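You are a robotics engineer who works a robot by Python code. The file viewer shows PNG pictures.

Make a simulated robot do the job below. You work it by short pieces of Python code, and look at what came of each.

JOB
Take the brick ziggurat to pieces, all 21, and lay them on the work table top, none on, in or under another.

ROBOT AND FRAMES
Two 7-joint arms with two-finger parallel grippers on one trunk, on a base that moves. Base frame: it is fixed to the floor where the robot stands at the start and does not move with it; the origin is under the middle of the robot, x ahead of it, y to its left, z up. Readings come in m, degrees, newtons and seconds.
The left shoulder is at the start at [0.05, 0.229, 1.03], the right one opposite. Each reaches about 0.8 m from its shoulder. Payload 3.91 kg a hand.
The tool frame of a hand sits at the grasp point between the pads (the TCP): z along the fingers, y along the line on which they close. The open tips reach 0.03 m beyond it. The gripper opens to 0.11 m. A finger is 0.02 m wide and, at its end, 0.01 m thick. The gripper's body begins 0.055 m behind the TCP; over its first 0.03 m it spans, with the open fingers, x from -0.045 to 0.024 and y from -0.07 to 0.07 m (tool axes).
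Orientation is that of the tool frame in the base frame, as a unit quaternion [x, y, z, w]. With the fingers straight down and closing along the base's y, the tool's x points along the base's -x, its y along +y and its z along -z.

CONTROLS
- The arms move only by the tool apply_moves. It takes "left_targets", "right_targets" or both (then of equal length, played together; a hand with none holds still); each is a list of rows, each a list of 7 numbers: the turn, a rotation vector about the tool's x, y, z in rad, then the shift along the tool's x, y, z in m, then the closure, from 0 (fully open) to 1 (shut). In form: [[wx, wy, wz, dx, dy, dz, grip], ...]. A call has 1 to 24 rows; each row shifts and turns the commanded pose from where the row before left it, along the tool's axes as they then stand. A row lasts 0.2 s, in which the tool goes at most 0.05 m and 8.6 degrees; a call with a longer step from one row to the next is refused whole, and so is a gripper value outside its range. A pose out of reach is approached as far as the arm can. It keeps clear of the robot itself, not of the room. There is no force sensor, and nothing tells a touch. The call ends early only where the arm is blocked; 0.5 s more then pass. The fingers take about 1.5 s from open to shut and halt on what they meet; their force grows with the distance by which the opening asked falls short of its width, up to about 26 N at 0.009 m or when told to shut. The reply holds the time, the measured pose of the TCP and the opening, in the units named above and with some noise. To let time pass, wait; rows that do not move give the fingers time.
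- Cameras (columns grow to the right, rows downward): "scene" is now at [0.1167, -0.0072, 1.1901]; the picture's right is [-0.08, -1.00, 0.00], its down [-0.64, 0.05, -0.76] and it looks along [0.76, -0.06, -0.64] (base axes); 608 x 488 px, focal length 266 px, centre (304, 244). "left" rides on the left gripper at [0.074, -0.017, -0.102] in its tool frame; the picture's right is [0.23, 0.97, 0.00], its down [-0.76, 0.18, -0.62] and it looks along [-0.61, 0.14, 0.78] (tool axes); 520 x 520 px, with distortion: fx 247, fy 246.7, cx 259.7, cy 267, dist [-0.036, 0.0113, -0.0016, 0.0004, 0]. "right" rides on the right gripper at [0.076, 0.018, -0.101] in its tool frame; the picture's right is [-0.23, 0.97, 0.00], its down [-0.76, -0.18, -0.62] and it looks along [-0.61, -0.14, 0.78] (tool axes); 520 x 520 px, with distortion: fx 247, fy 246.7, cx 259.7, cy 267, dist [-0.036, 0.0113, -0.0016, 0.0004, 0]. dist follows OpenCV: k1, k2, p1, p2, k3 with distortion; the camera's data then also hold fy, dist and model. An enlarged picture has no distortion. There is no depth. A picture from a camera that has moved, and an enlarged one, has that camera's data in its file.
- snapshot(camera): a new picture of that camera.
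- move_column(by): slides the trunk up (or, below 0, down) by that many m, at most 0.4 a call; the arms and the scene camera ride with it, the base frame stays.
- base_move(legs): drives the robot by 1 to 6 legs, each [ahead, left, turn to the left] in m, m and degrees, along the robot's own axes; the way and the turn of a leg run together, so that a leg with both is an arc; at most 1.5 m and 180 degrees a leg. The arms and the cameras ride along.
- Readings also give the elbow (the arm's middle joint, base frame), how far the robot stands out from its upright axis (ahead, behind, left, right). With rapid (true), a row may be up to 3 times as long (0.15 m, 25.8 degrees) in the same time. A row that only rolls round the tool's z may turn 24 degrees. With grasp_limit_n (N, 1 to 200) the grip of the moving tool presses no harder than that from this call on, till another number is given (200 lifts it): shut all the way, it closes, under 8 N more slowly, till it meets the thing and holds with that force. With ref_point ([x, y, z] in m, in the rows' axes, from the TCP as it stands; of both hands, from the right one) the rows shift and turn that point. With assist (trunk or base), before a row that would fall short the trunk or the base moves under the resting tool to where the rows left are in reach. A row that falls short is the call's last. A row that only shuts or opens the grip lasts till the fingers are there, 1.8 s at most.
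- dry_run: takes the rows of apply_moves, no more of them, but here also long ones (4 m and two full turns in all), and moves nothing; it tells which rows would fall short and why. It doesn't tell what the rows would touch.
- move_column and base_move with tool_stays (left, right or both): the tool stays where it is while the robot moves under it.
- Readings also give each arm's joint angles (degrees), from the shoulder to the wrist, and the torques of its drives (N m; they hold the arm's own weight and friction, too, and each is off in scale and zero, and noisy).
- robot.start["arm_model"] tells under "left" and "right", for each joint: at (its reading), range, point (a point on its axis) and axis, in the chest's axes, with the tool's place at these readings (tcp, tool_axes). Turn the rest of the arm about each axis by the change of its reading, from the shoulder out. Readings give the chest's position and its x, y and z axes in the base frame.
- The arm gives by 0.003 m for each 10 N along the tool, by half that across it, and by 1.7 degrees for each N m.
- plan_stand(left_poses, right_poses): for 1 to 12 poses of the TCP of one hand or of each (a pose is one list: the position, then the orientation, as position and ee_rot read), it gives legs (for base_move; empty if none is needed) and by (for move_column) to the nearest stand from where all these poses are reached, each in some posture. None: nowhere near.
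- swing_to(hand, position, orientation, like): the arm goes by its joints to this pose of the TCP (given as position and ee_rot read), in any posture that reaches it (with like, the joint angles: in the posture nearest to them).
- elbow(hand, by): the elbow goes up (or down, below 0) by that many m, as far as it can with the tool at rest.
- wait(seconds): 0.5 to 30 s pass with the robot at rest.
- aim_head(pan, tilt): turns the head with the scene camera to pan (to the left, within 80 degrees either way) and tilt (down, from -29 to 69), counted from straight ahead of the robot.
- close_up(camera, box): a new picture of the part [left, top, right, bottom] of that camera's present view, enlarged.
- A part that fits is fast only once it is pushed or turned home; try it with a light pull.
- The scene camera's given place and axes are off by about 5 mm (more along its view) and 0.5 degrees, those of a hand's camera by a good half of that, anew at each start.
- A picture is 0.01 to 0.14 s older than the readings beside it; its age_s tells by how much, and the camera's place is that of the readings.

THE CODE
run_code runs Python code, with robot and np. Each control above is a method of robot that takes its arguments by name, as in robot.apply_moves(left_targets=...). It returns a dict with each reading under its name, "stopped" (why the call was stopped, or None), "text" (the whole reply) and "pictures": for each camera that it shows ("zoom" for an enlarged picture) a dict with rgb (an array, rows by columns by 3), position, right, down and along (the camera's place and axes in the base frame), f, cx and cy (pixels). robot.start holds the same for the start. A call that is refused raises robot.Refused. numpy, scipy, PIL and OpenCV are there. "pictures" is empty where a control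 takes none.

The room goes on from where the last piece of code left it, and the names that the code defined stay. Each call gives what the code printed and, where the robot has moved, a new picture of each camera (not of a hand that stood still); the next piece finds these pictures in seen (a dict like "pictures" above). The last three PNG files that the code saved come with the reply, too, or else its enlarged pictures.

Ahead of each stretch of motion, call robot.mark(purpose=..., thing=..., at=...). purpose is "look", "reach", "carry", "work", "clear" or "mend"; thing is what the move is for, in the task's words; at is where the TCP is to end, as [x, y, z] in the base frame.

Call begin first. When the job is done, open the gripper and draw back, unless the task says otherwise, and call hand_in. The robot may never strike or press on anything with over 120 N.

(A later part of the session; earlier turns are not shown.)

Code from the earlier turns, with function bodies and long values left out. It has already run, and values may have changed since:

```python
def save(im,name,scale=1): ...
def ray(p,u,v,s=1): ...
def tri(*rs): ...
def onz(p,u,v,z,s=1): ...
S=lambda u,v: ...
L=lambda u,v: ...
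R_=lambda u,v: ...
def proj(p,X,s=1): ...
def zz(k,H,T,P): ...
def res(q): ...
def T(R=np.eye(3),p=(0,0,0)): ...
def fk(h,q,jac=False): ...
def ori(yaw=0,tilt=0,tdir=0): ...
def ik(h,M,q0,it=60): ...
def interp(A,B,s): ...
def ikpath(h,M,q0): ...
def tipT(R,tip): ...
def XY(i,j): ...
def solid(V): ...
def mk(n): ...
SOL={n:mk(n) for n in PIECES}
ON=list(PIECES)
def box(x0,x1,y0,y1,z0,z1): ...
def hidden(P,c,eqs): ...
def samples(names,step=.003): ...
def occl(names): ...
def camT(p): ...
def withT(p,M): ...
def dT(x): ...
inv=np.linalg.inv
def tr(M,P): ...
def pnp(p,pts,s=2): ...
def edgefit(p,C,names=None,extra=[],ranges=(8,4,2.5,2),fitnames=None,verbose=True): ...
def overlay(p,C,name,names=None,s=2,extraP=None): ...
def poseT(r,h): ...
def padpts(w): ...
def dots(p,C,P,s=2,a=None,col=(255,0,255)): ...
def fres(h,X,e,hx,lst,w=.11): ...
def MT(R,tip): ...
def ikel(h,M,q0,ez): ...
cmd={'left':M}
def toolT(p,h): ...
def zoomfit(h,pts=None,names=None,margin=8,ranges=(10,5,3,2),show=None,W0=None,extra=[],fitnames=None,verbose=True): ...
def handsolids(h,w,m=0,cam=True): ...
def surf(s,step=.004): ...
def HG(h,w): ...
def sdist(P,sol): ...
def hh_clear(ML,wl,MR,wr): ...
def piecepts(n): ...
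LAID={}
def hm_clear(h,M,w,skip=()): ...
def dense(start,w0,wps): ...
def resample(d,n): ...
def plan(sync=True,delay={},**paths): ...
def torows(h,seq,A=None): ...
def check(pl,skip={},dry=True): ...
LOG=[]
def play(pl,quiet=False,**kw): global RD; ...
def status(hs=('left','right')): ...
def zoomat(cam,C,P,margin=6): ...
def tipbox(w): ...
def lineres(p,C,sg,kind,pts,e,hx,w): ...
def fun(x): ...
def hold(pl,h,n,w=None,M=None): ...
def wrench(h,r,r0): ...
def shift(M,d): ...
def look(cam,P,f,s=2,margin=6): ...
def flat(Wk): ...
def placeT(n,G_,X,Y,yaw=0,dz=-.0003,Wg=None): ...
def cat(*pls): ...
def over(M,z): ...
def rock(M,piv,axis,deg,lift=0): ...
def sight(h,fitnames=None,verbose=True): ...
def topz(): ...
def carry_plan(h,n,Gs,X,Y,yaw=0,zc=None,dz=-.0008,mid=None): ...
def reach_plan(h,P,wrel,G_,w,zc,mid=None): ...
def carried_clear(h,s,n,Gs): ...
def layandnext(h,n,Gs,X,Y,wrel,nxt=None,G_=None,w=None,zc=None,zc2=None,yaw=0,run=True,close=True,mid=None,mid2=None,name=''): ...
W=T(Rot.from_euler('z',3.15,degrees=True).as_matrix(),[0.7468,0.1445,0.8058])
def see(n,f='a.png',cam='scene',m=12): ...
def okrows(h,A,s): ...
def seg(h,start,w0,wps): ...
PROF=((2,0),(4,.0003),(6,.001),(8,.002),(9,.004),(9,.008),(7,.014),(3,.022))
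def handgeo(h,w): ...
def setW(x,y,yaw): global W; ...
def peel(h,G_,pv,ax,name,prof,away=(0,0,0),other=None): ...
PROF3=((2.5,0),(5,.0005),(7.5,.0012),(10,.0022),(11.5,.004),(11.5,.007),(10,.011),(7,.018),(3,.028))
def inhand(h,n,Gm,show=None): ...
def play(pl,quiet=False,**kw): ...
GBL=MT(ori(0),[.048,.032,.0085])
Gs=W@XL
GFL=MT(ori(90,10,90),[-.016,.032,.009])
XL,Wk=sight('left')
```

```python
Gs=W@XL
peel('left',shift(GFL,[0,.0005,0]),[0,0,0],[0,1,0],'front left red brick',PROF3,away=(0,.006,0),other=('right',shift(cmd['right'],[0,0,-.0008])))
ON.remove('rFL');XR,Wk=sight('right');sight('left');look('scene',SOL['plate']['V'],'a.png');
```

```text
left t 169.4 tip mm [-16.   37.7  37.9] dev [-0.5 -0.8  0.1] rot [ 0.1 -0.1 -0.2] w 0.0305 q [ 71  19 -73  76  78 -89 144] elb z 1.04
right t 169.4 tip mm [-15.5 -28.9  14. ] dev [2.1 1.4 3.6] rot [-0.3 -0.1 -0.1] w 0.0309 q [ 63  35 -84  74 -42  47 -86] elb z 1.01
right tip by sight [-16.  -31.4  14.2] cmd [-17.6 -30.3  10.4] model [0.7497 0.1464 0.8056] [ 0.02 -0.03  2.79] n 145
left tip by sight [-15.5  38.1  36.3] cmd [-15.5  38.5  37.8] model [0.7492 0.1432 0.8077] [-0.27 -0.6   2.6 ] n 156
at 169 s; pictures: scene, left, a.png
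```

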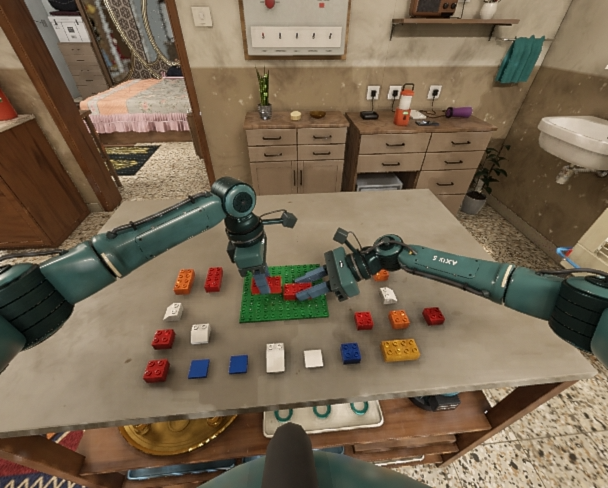

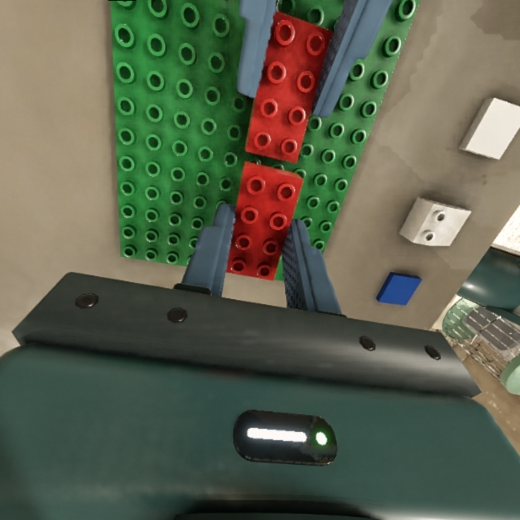

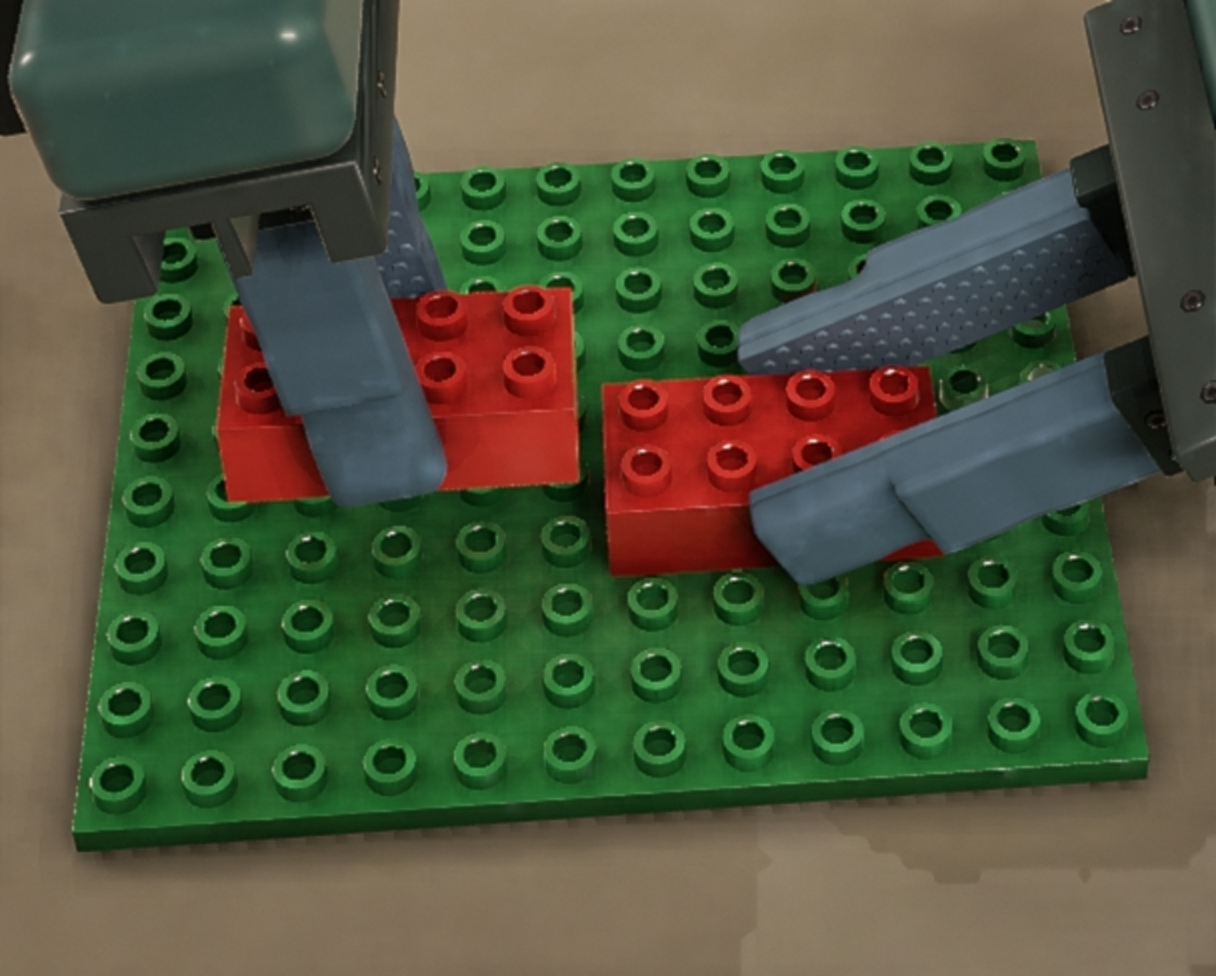

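```python
Gm=inv(W)@Gs;setW(.7489,.1443,2.78);Gs=W@Gm
PR=MT(ori(90,20,90),[-.016,.0155,.0045+.0034+.002])
print(hh_clear(PR,.038,shift(cmd['right'],[0,0,.03]),.031))
layandnext('left','rFL',Gs,-.035,.162,.046,'baseplate (to hold it down)',PR,.038,name='front left red brick',zc=.042,zc2=.048,close=False)
XL,Wk=sight('left');XR,_=sight('right');look('right',[[-.05,0,0],[.02,0,0],[-.05,.04,.03],[.02,.04,.03]],'a.png');
```

```text
0.038028140580862055
rows 7 hand-hand (np.float64(0.0516), 0)
left clear 0.0061 table row 6
carried clear (np.float64(0.0187), 'rFR', 0)
rows 8 hand-hand (np.float64(0.0243), 5)
left clear 0.0022 plate row 7
every row is in reach
left t 171.3 tip mm [-40.3 163.9   2.4] dev [0.1 0.2 1.1] rot [ 0.2 -0.1 -0.3] w 0.0452 q [ 65  40 -73  91  77 -83 137] elb z 1.03
left t 173.3 tip mm [-17.2  17.7  10.3] dev [-1.2  2.2  0.4] rot [ 0.2 -0.3 -0.2] w 0.0376 q [ 65  22 -72  79  78 -78 142] elb z 1.01
left tip by sight [-17.5  18.1   9.8] cmd [-16.   15.5   9.9] model [0.7492 0.1438 0.8064] [-0.34 -0.26  2.69] n 126
right tip by sight [-15.9 -33.7  16.6] cmd [-17.2 -30.8  10.4] model [0.7493 0.1477 0.8029] [0.13 1.25 2.74] n 115
at 173 s; pictures: scene, left, a.png
```

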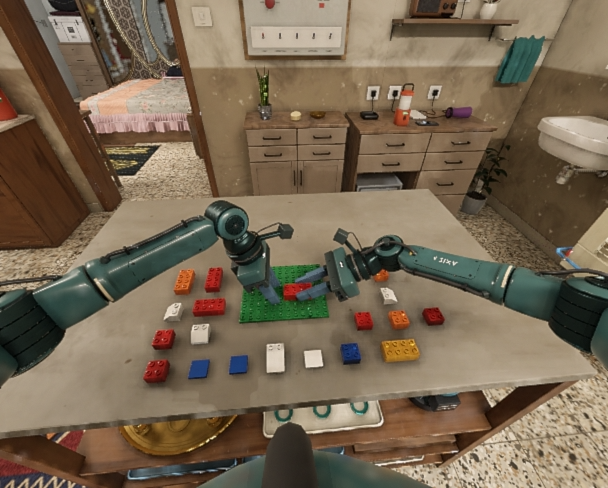

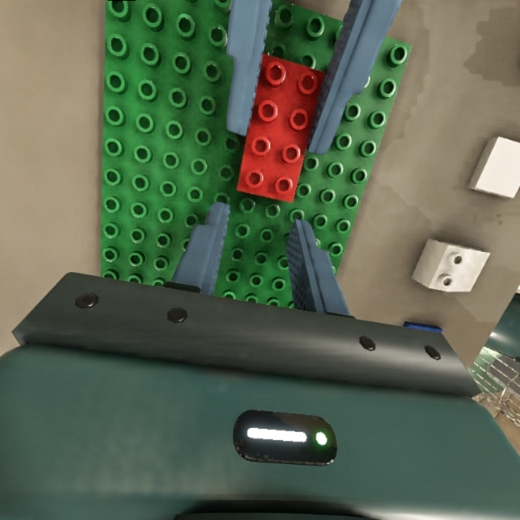

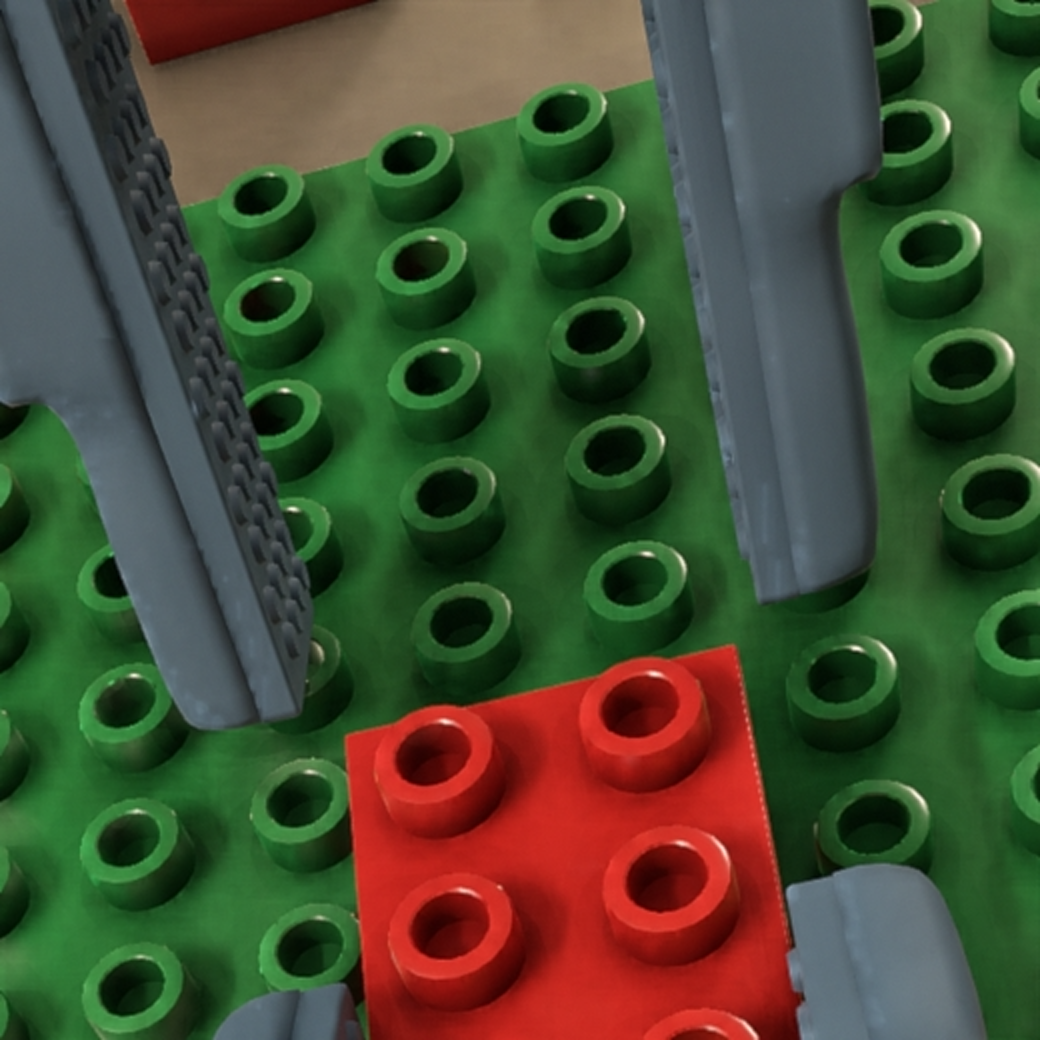

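```python
PRp=shift(PR,[.001,-.002,-.0084]);GR=shift(cmd['right'],[.0005,0,.0036])
robot.mark(purpose="work",thing='baseplate (to hold it down)',at=PRp[:3,3].tolist())
R0=dict(RD)
play({'left':[(shift(PR,[.001,-.002,-.002]),.038),(shift(PR,[.001,-.002,-.005]),.038),(PRp,.038)],'right':[(cmd['right'],0),(interp(cmd['right'],GR,.5),0),(GR,0)]})
print(wrench('left',RD,R0).round(1))
Gm=inv(W)@MT(ori(-90,63,-90),[-.016,-.0314,.0143])
peel('right',GR,[0,0,0],[0,1,0],'front right red brick',((2.5,.0003),(5,.001),(7.5,.0018),(10,.0028),(11.5,.0045),(11.5,.0075),(10,.012),(7,.018),(3,.027)),away=(0,-.008,0))
ON.remove('rFR');Gm2=inhand('right','rFR',Gm);look('scene',SOL['plate']['V'],'a.png');
```

```text
left t 174.4 tip mm [-15.6  14.1   8. ] dev [-0.6  0.6  6.5] rot [ 0.1 -0.2 -0.3] w 0.0377 q [ 65  21 -71  79  77 -78 141] elb z 1.01
right t 174.4 tip mm [-15.6 -32.   14. ] dev [ 1.1 -1.2 -0. ] rot [-0.3 -0.1 -0.4] w 0.0309 q [ 62  36 -84  75 -42  46 -86] elb z 1.01
[ 0.3 -0.1 -8.3 -0.1  0.1 -0.1]
right t 176.7 tip mm [-15.8 -38.7  40.9] dev [ 0.1 -0.4 -1. ] rot [ 0.1  0.2 -0.1] w 0.0309 q [ 65  37 -84  76 -41  50 -81] elb z 1.02
edges 44 of 49 med 0.1
in hand: tip [-16.  -31.5  14.7] was [-16.  -31.4  14.3] rot [-0.6 -0.1 -0. ]
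at 177 s; pictures: scene, right, a.png
```

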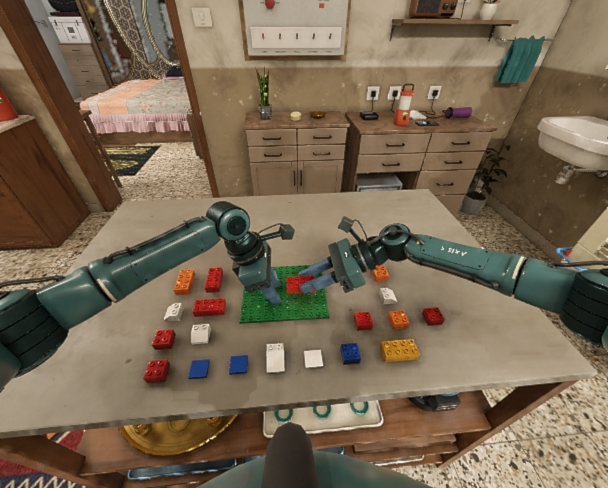

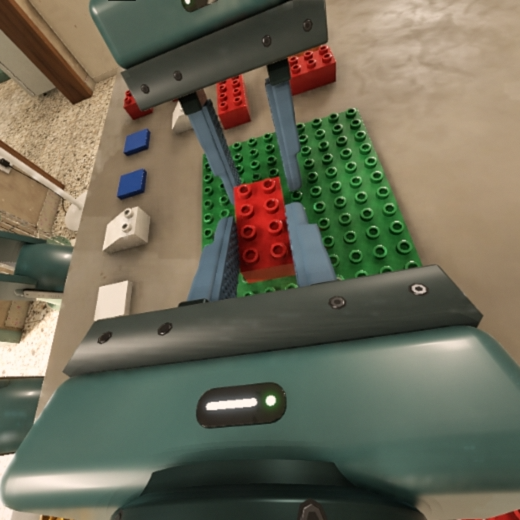

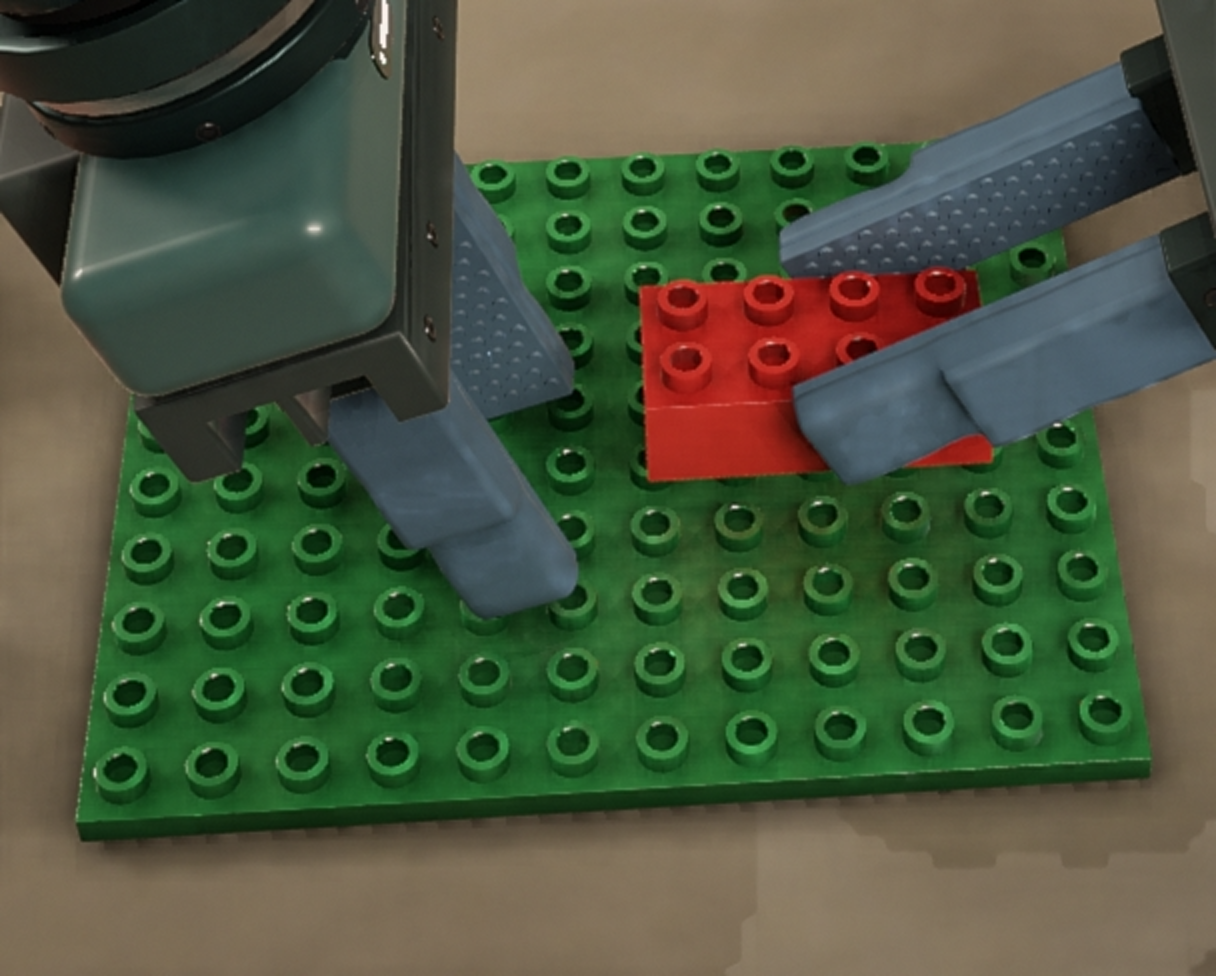

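```python
Gs=W@Gm
s,P,Wn=carry_plan('right','rFR',Gs,-.025,-.325,0,zc=.06)
LE=MT(ori(90,20,90),[-.07,.24,.23])
sl=seg('left',cmd['left'],.038,[(shift(cmd['left'],[0,.004,.06]),.05,.12,.035),(LE,.11,.22)])
n=max(len(s),len(sl));pl={'right':s+[s[-1]]*(n-len(s)),'left':sl+[sl[-1]]*(n-len(sl))}
check(pl);carried_clear('right',s,'rFR',Gs);print(len(s),len(sl))
print(ikel('right',P,RD['right_joint angles'],.99))
```

```text
rows 11 hand-hand (np.float64(0.0533), 0)
right clear 0.0046 table row 10
left clear 0.0067 plate row 0
every row is in reach
carried clear (np.float64(0.0275), 'oR', 4)
11 11
(array([  47.7193,   47.008 ,  -47.4265,   44.6104,  -54.206 ,   92.837 , -106.4539]), np.float64(3.3306690738754696e-13), array([ 0.4654, -0.3239,  0.99  ]))
at 177 s; pictures: scene
```

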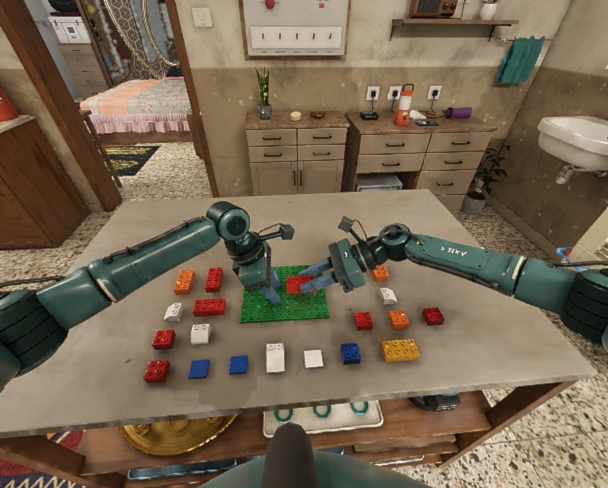

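```python
robot.mark(purpose="carry",thing='front right red brick',at=P[:3,3].tolist())
hold(pl,'right',1,w=.048)
play(pl);LAID['rFR']=Wn
RE=MT(ori(-90,45,-90),[-.08,-.30,.23])
s=seg('right',P,.048,[(shift(P,[0,-.004,.045]),.048,.15),(shift(P,[0,-.004,.09]),.07,.22,.04),(RE,.11,.22)])
check({'right':s},dry=False)
robot.mark(purpose="clear",thing='front right red brick',at=RE[:3,3].tolist())
play({'right':s})
a=robot.close_up(camera='scene',box=[125,245,305,390])['pictures']['zoom'];save(a,'a.png',2)
a=robot.close_up(camera='scene',box=[285,240,465,385])['pictures']['zoom'];save(a,'b.png',2)
```

```text
right t 179.4 tip mm [ -24.9 -323.5    8.6] dev [0.1 0.6 1.5] rot [ 0.   0.3 -0.1] w 0.0475 q [  60   51  -79   45  -32   86 -113] elb z 1.03
left t 179.4 tip mm [-69.7 241.9 229.4] dev [ 0.3  1.9 -0.6] rot [-0.  0. -0.] w 0.1102 q [  80   55  -55   96  102 -104  134] elb z 1.11
rows 8 hand-hand (np.float64(0.372), 7)
right clear 0.0081 rFR row 0
right t 181.4 tip mm [ -81.  -300.   231.4] dev [-1.   0.   1.4] rot [-0.2  0.  -0.3] w 0.11 q [ 88  72 -76  90 -48  86 -68] elb z 1.13
at 181 s; pictures: scene, right, left, a.png, b.png
```

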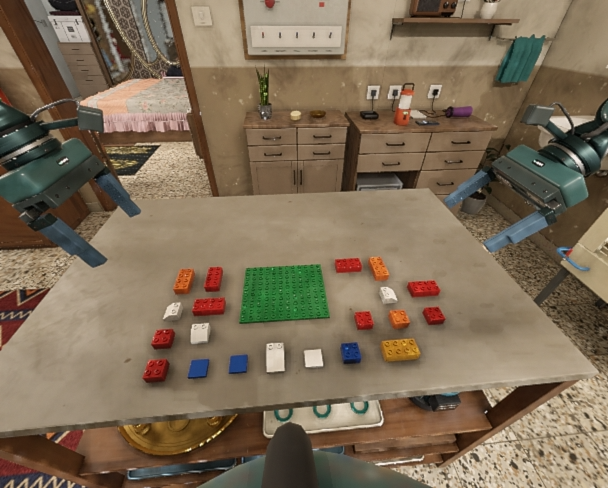

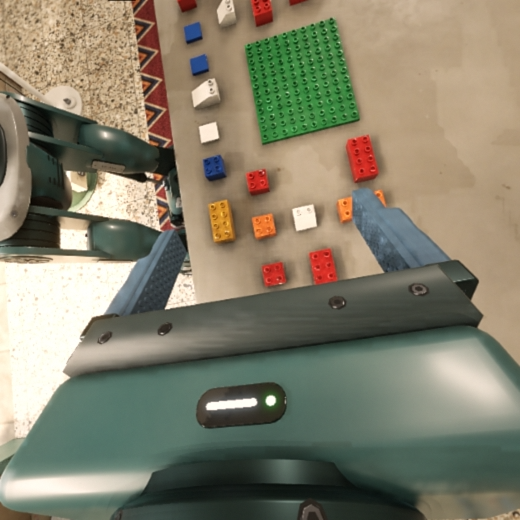

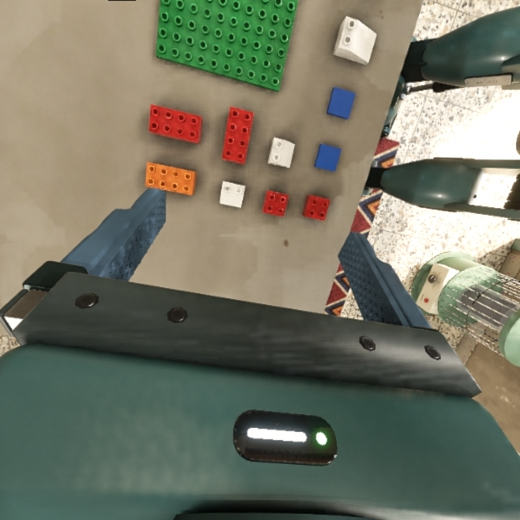

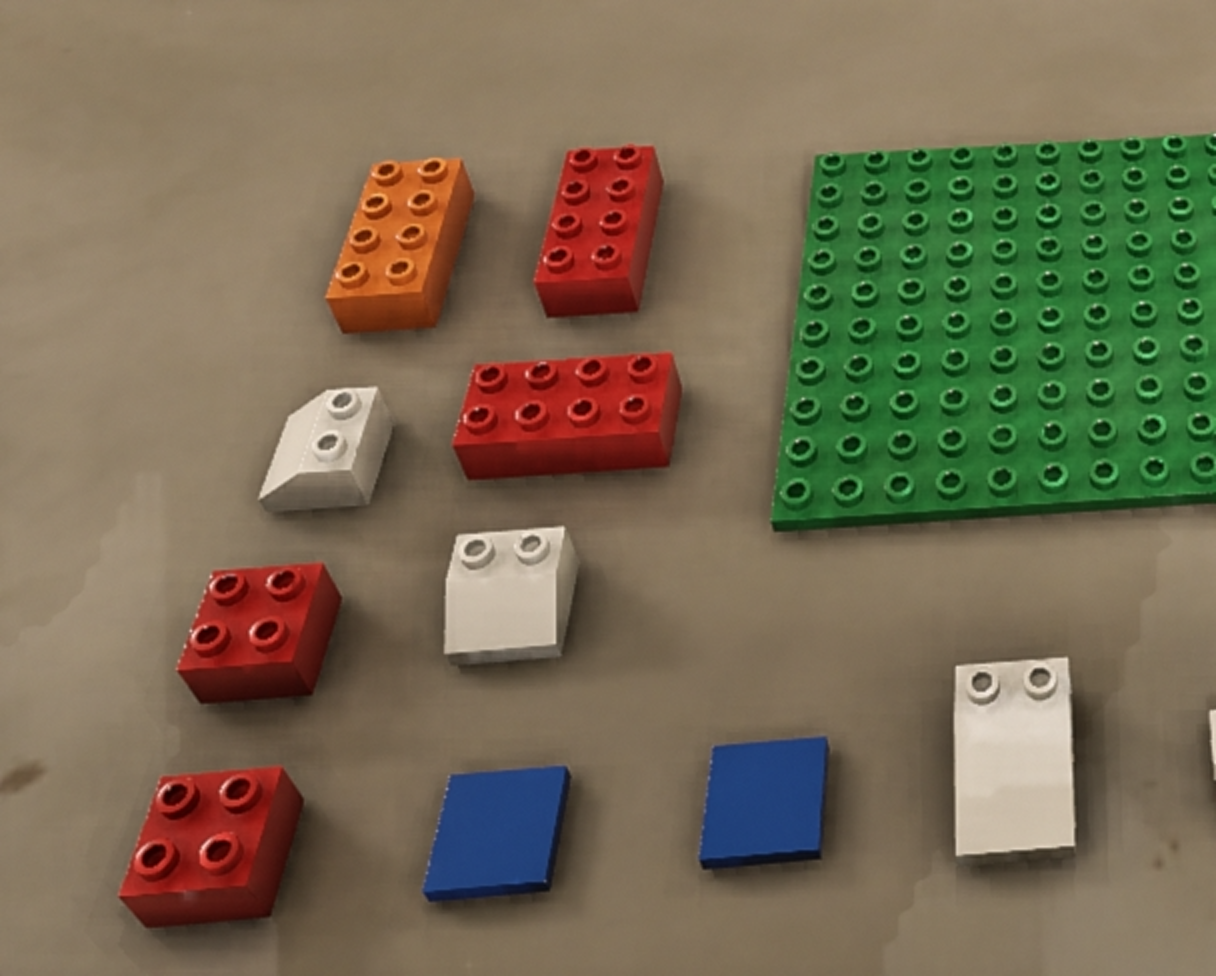

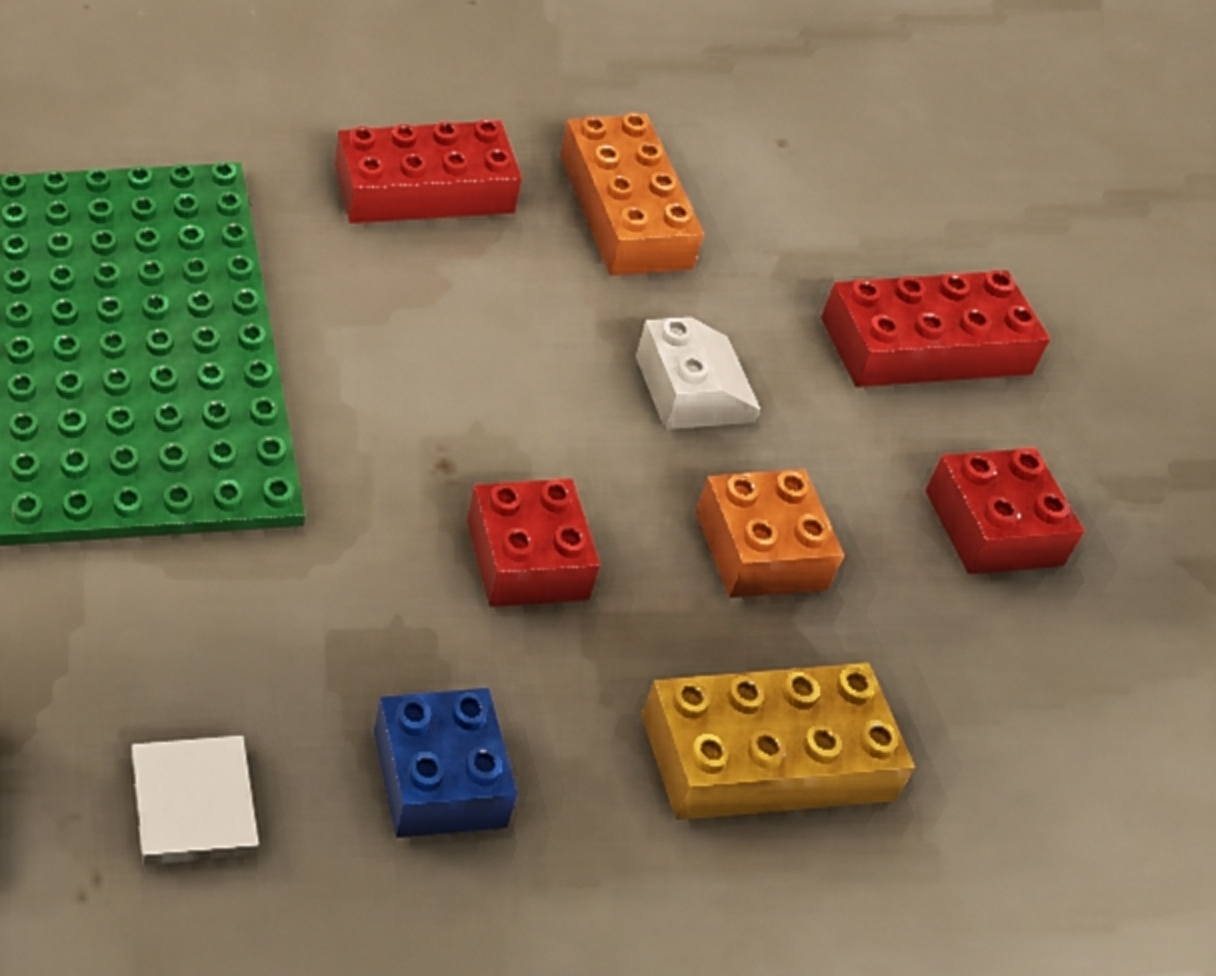

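```python
a=robot.close_up(camera='right',box=[180,5,400,295])['pictures']['zoom'];save(a,'a.png',2)
a=robot.close_up(camera='left',box=[140,0,385,230])['pictures']['zoom'];save(a,'b.png',2)
a=robot.close_up(camera='scene',box=[232,252,336,332])['pictures']['zoom'];save(a,'c.png',2)
print(len(LAID)+len(ON),ON,[l['stopped'] for l in LOG if l['stopped']])
```

```text
21 ['plate'] []
at 181 s; pictures: a.png, b.png, c.png
```

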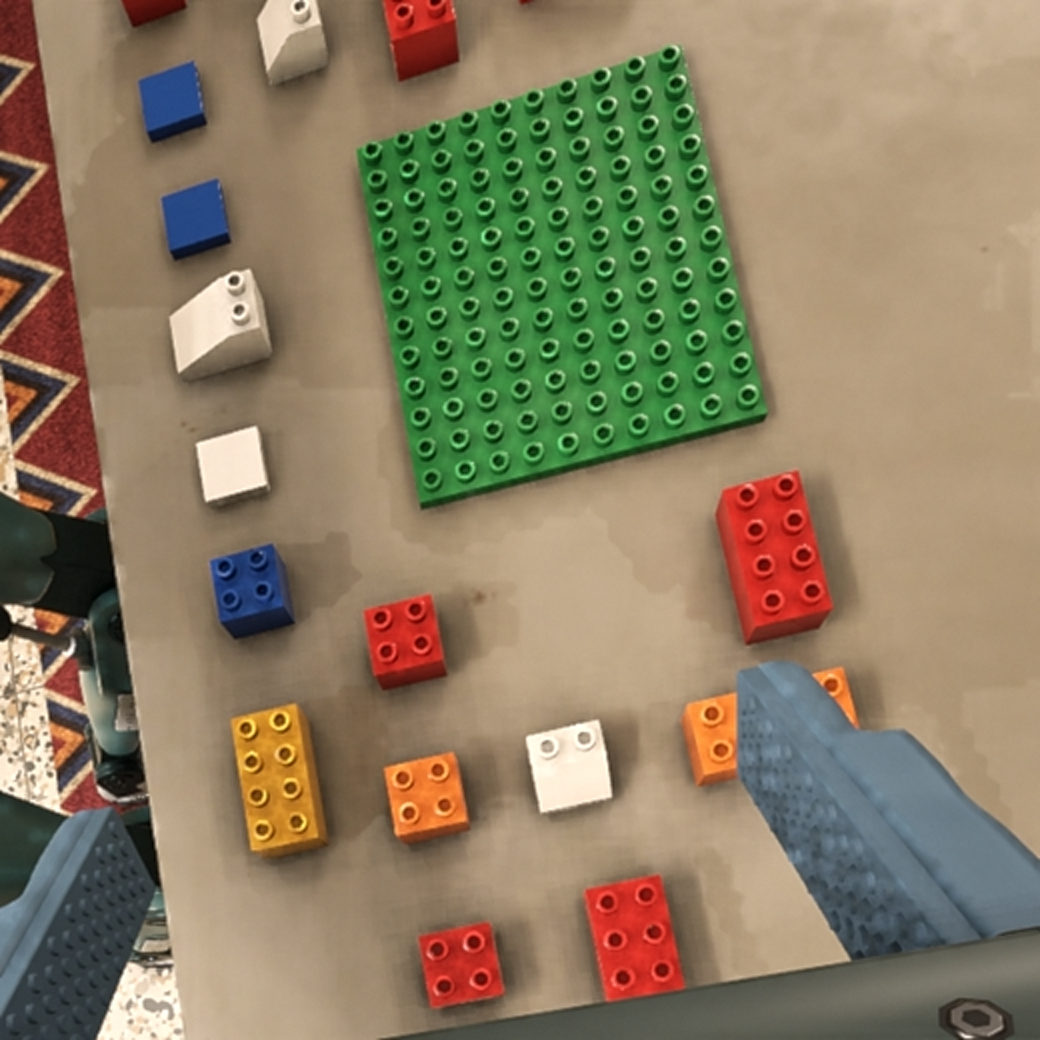

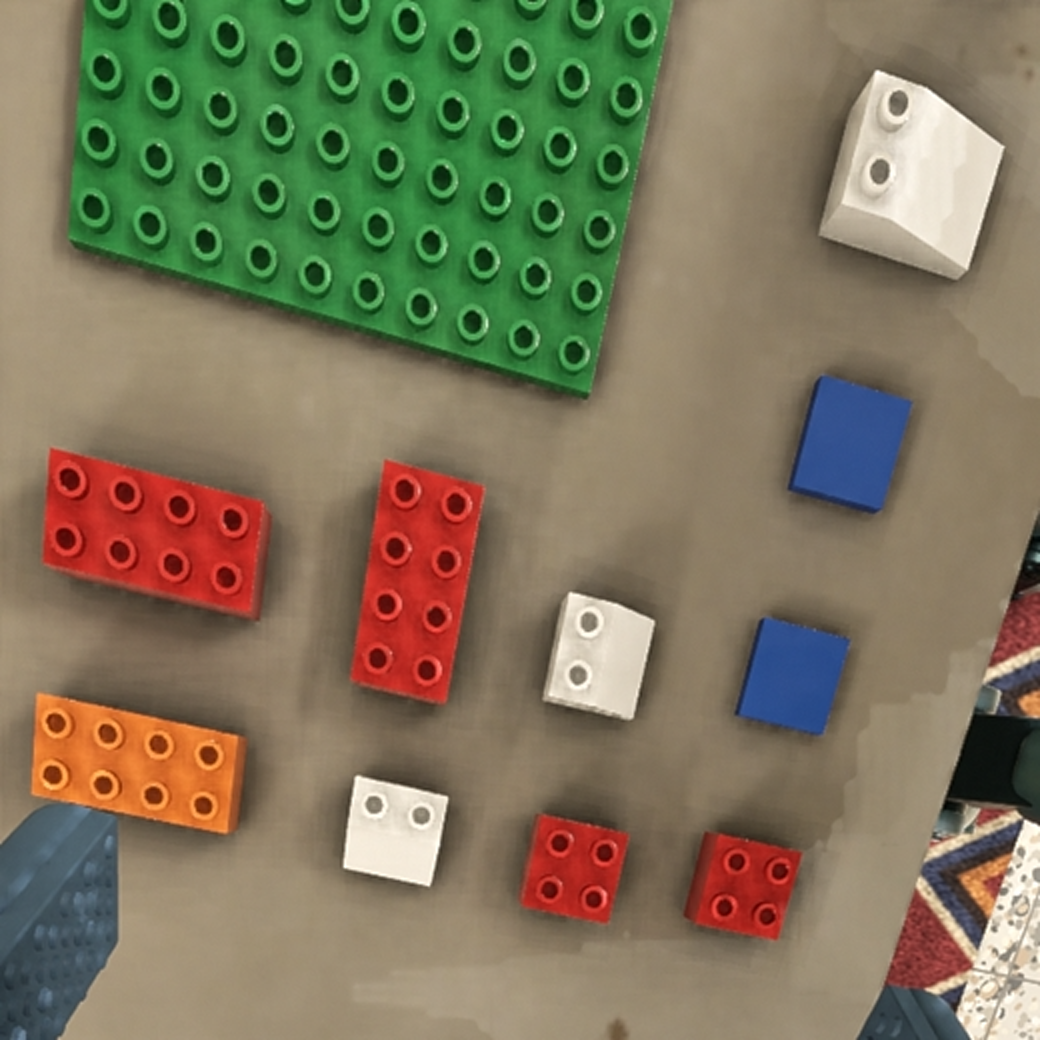

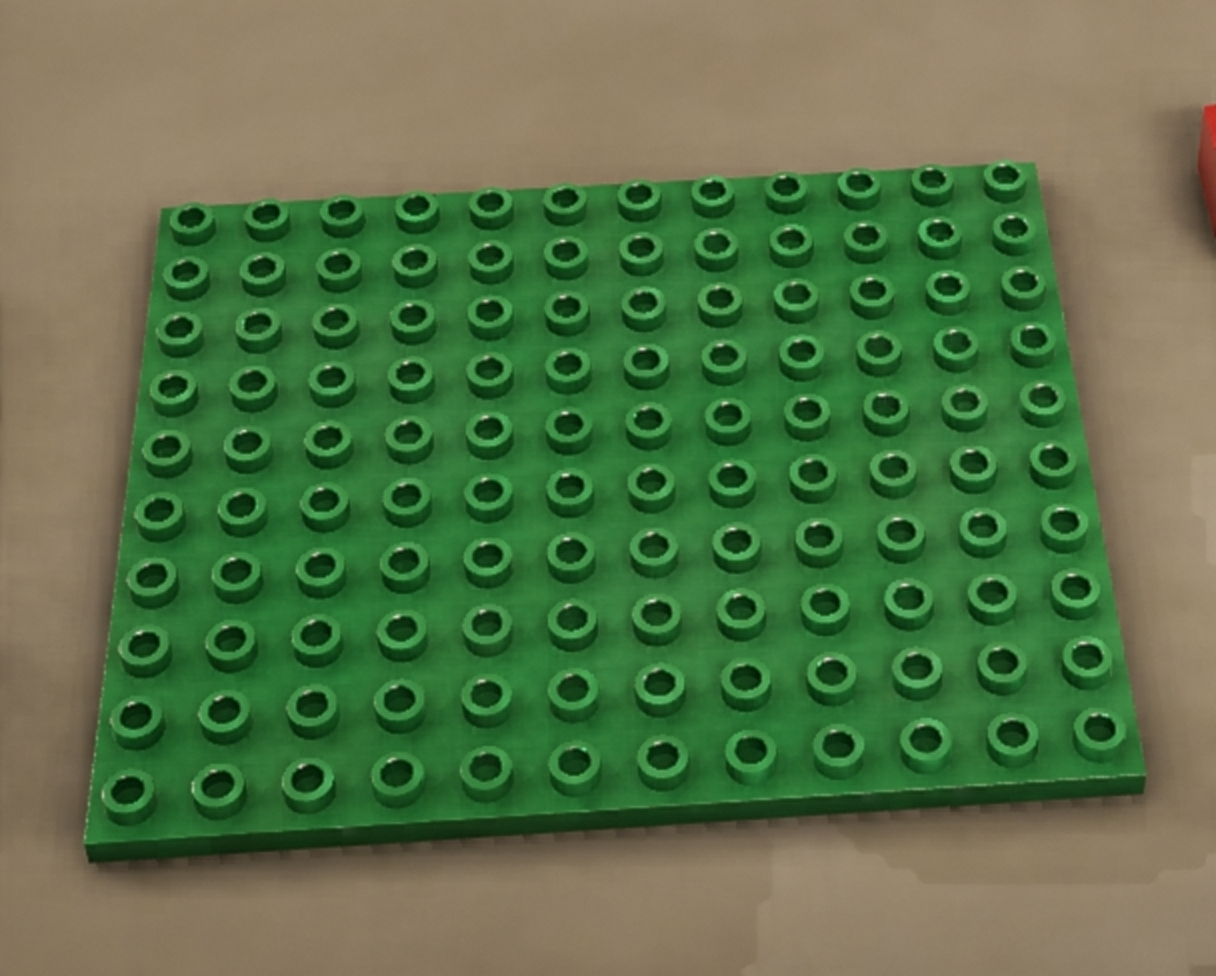

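Request:
hand_in()

```text
Handed in.
```

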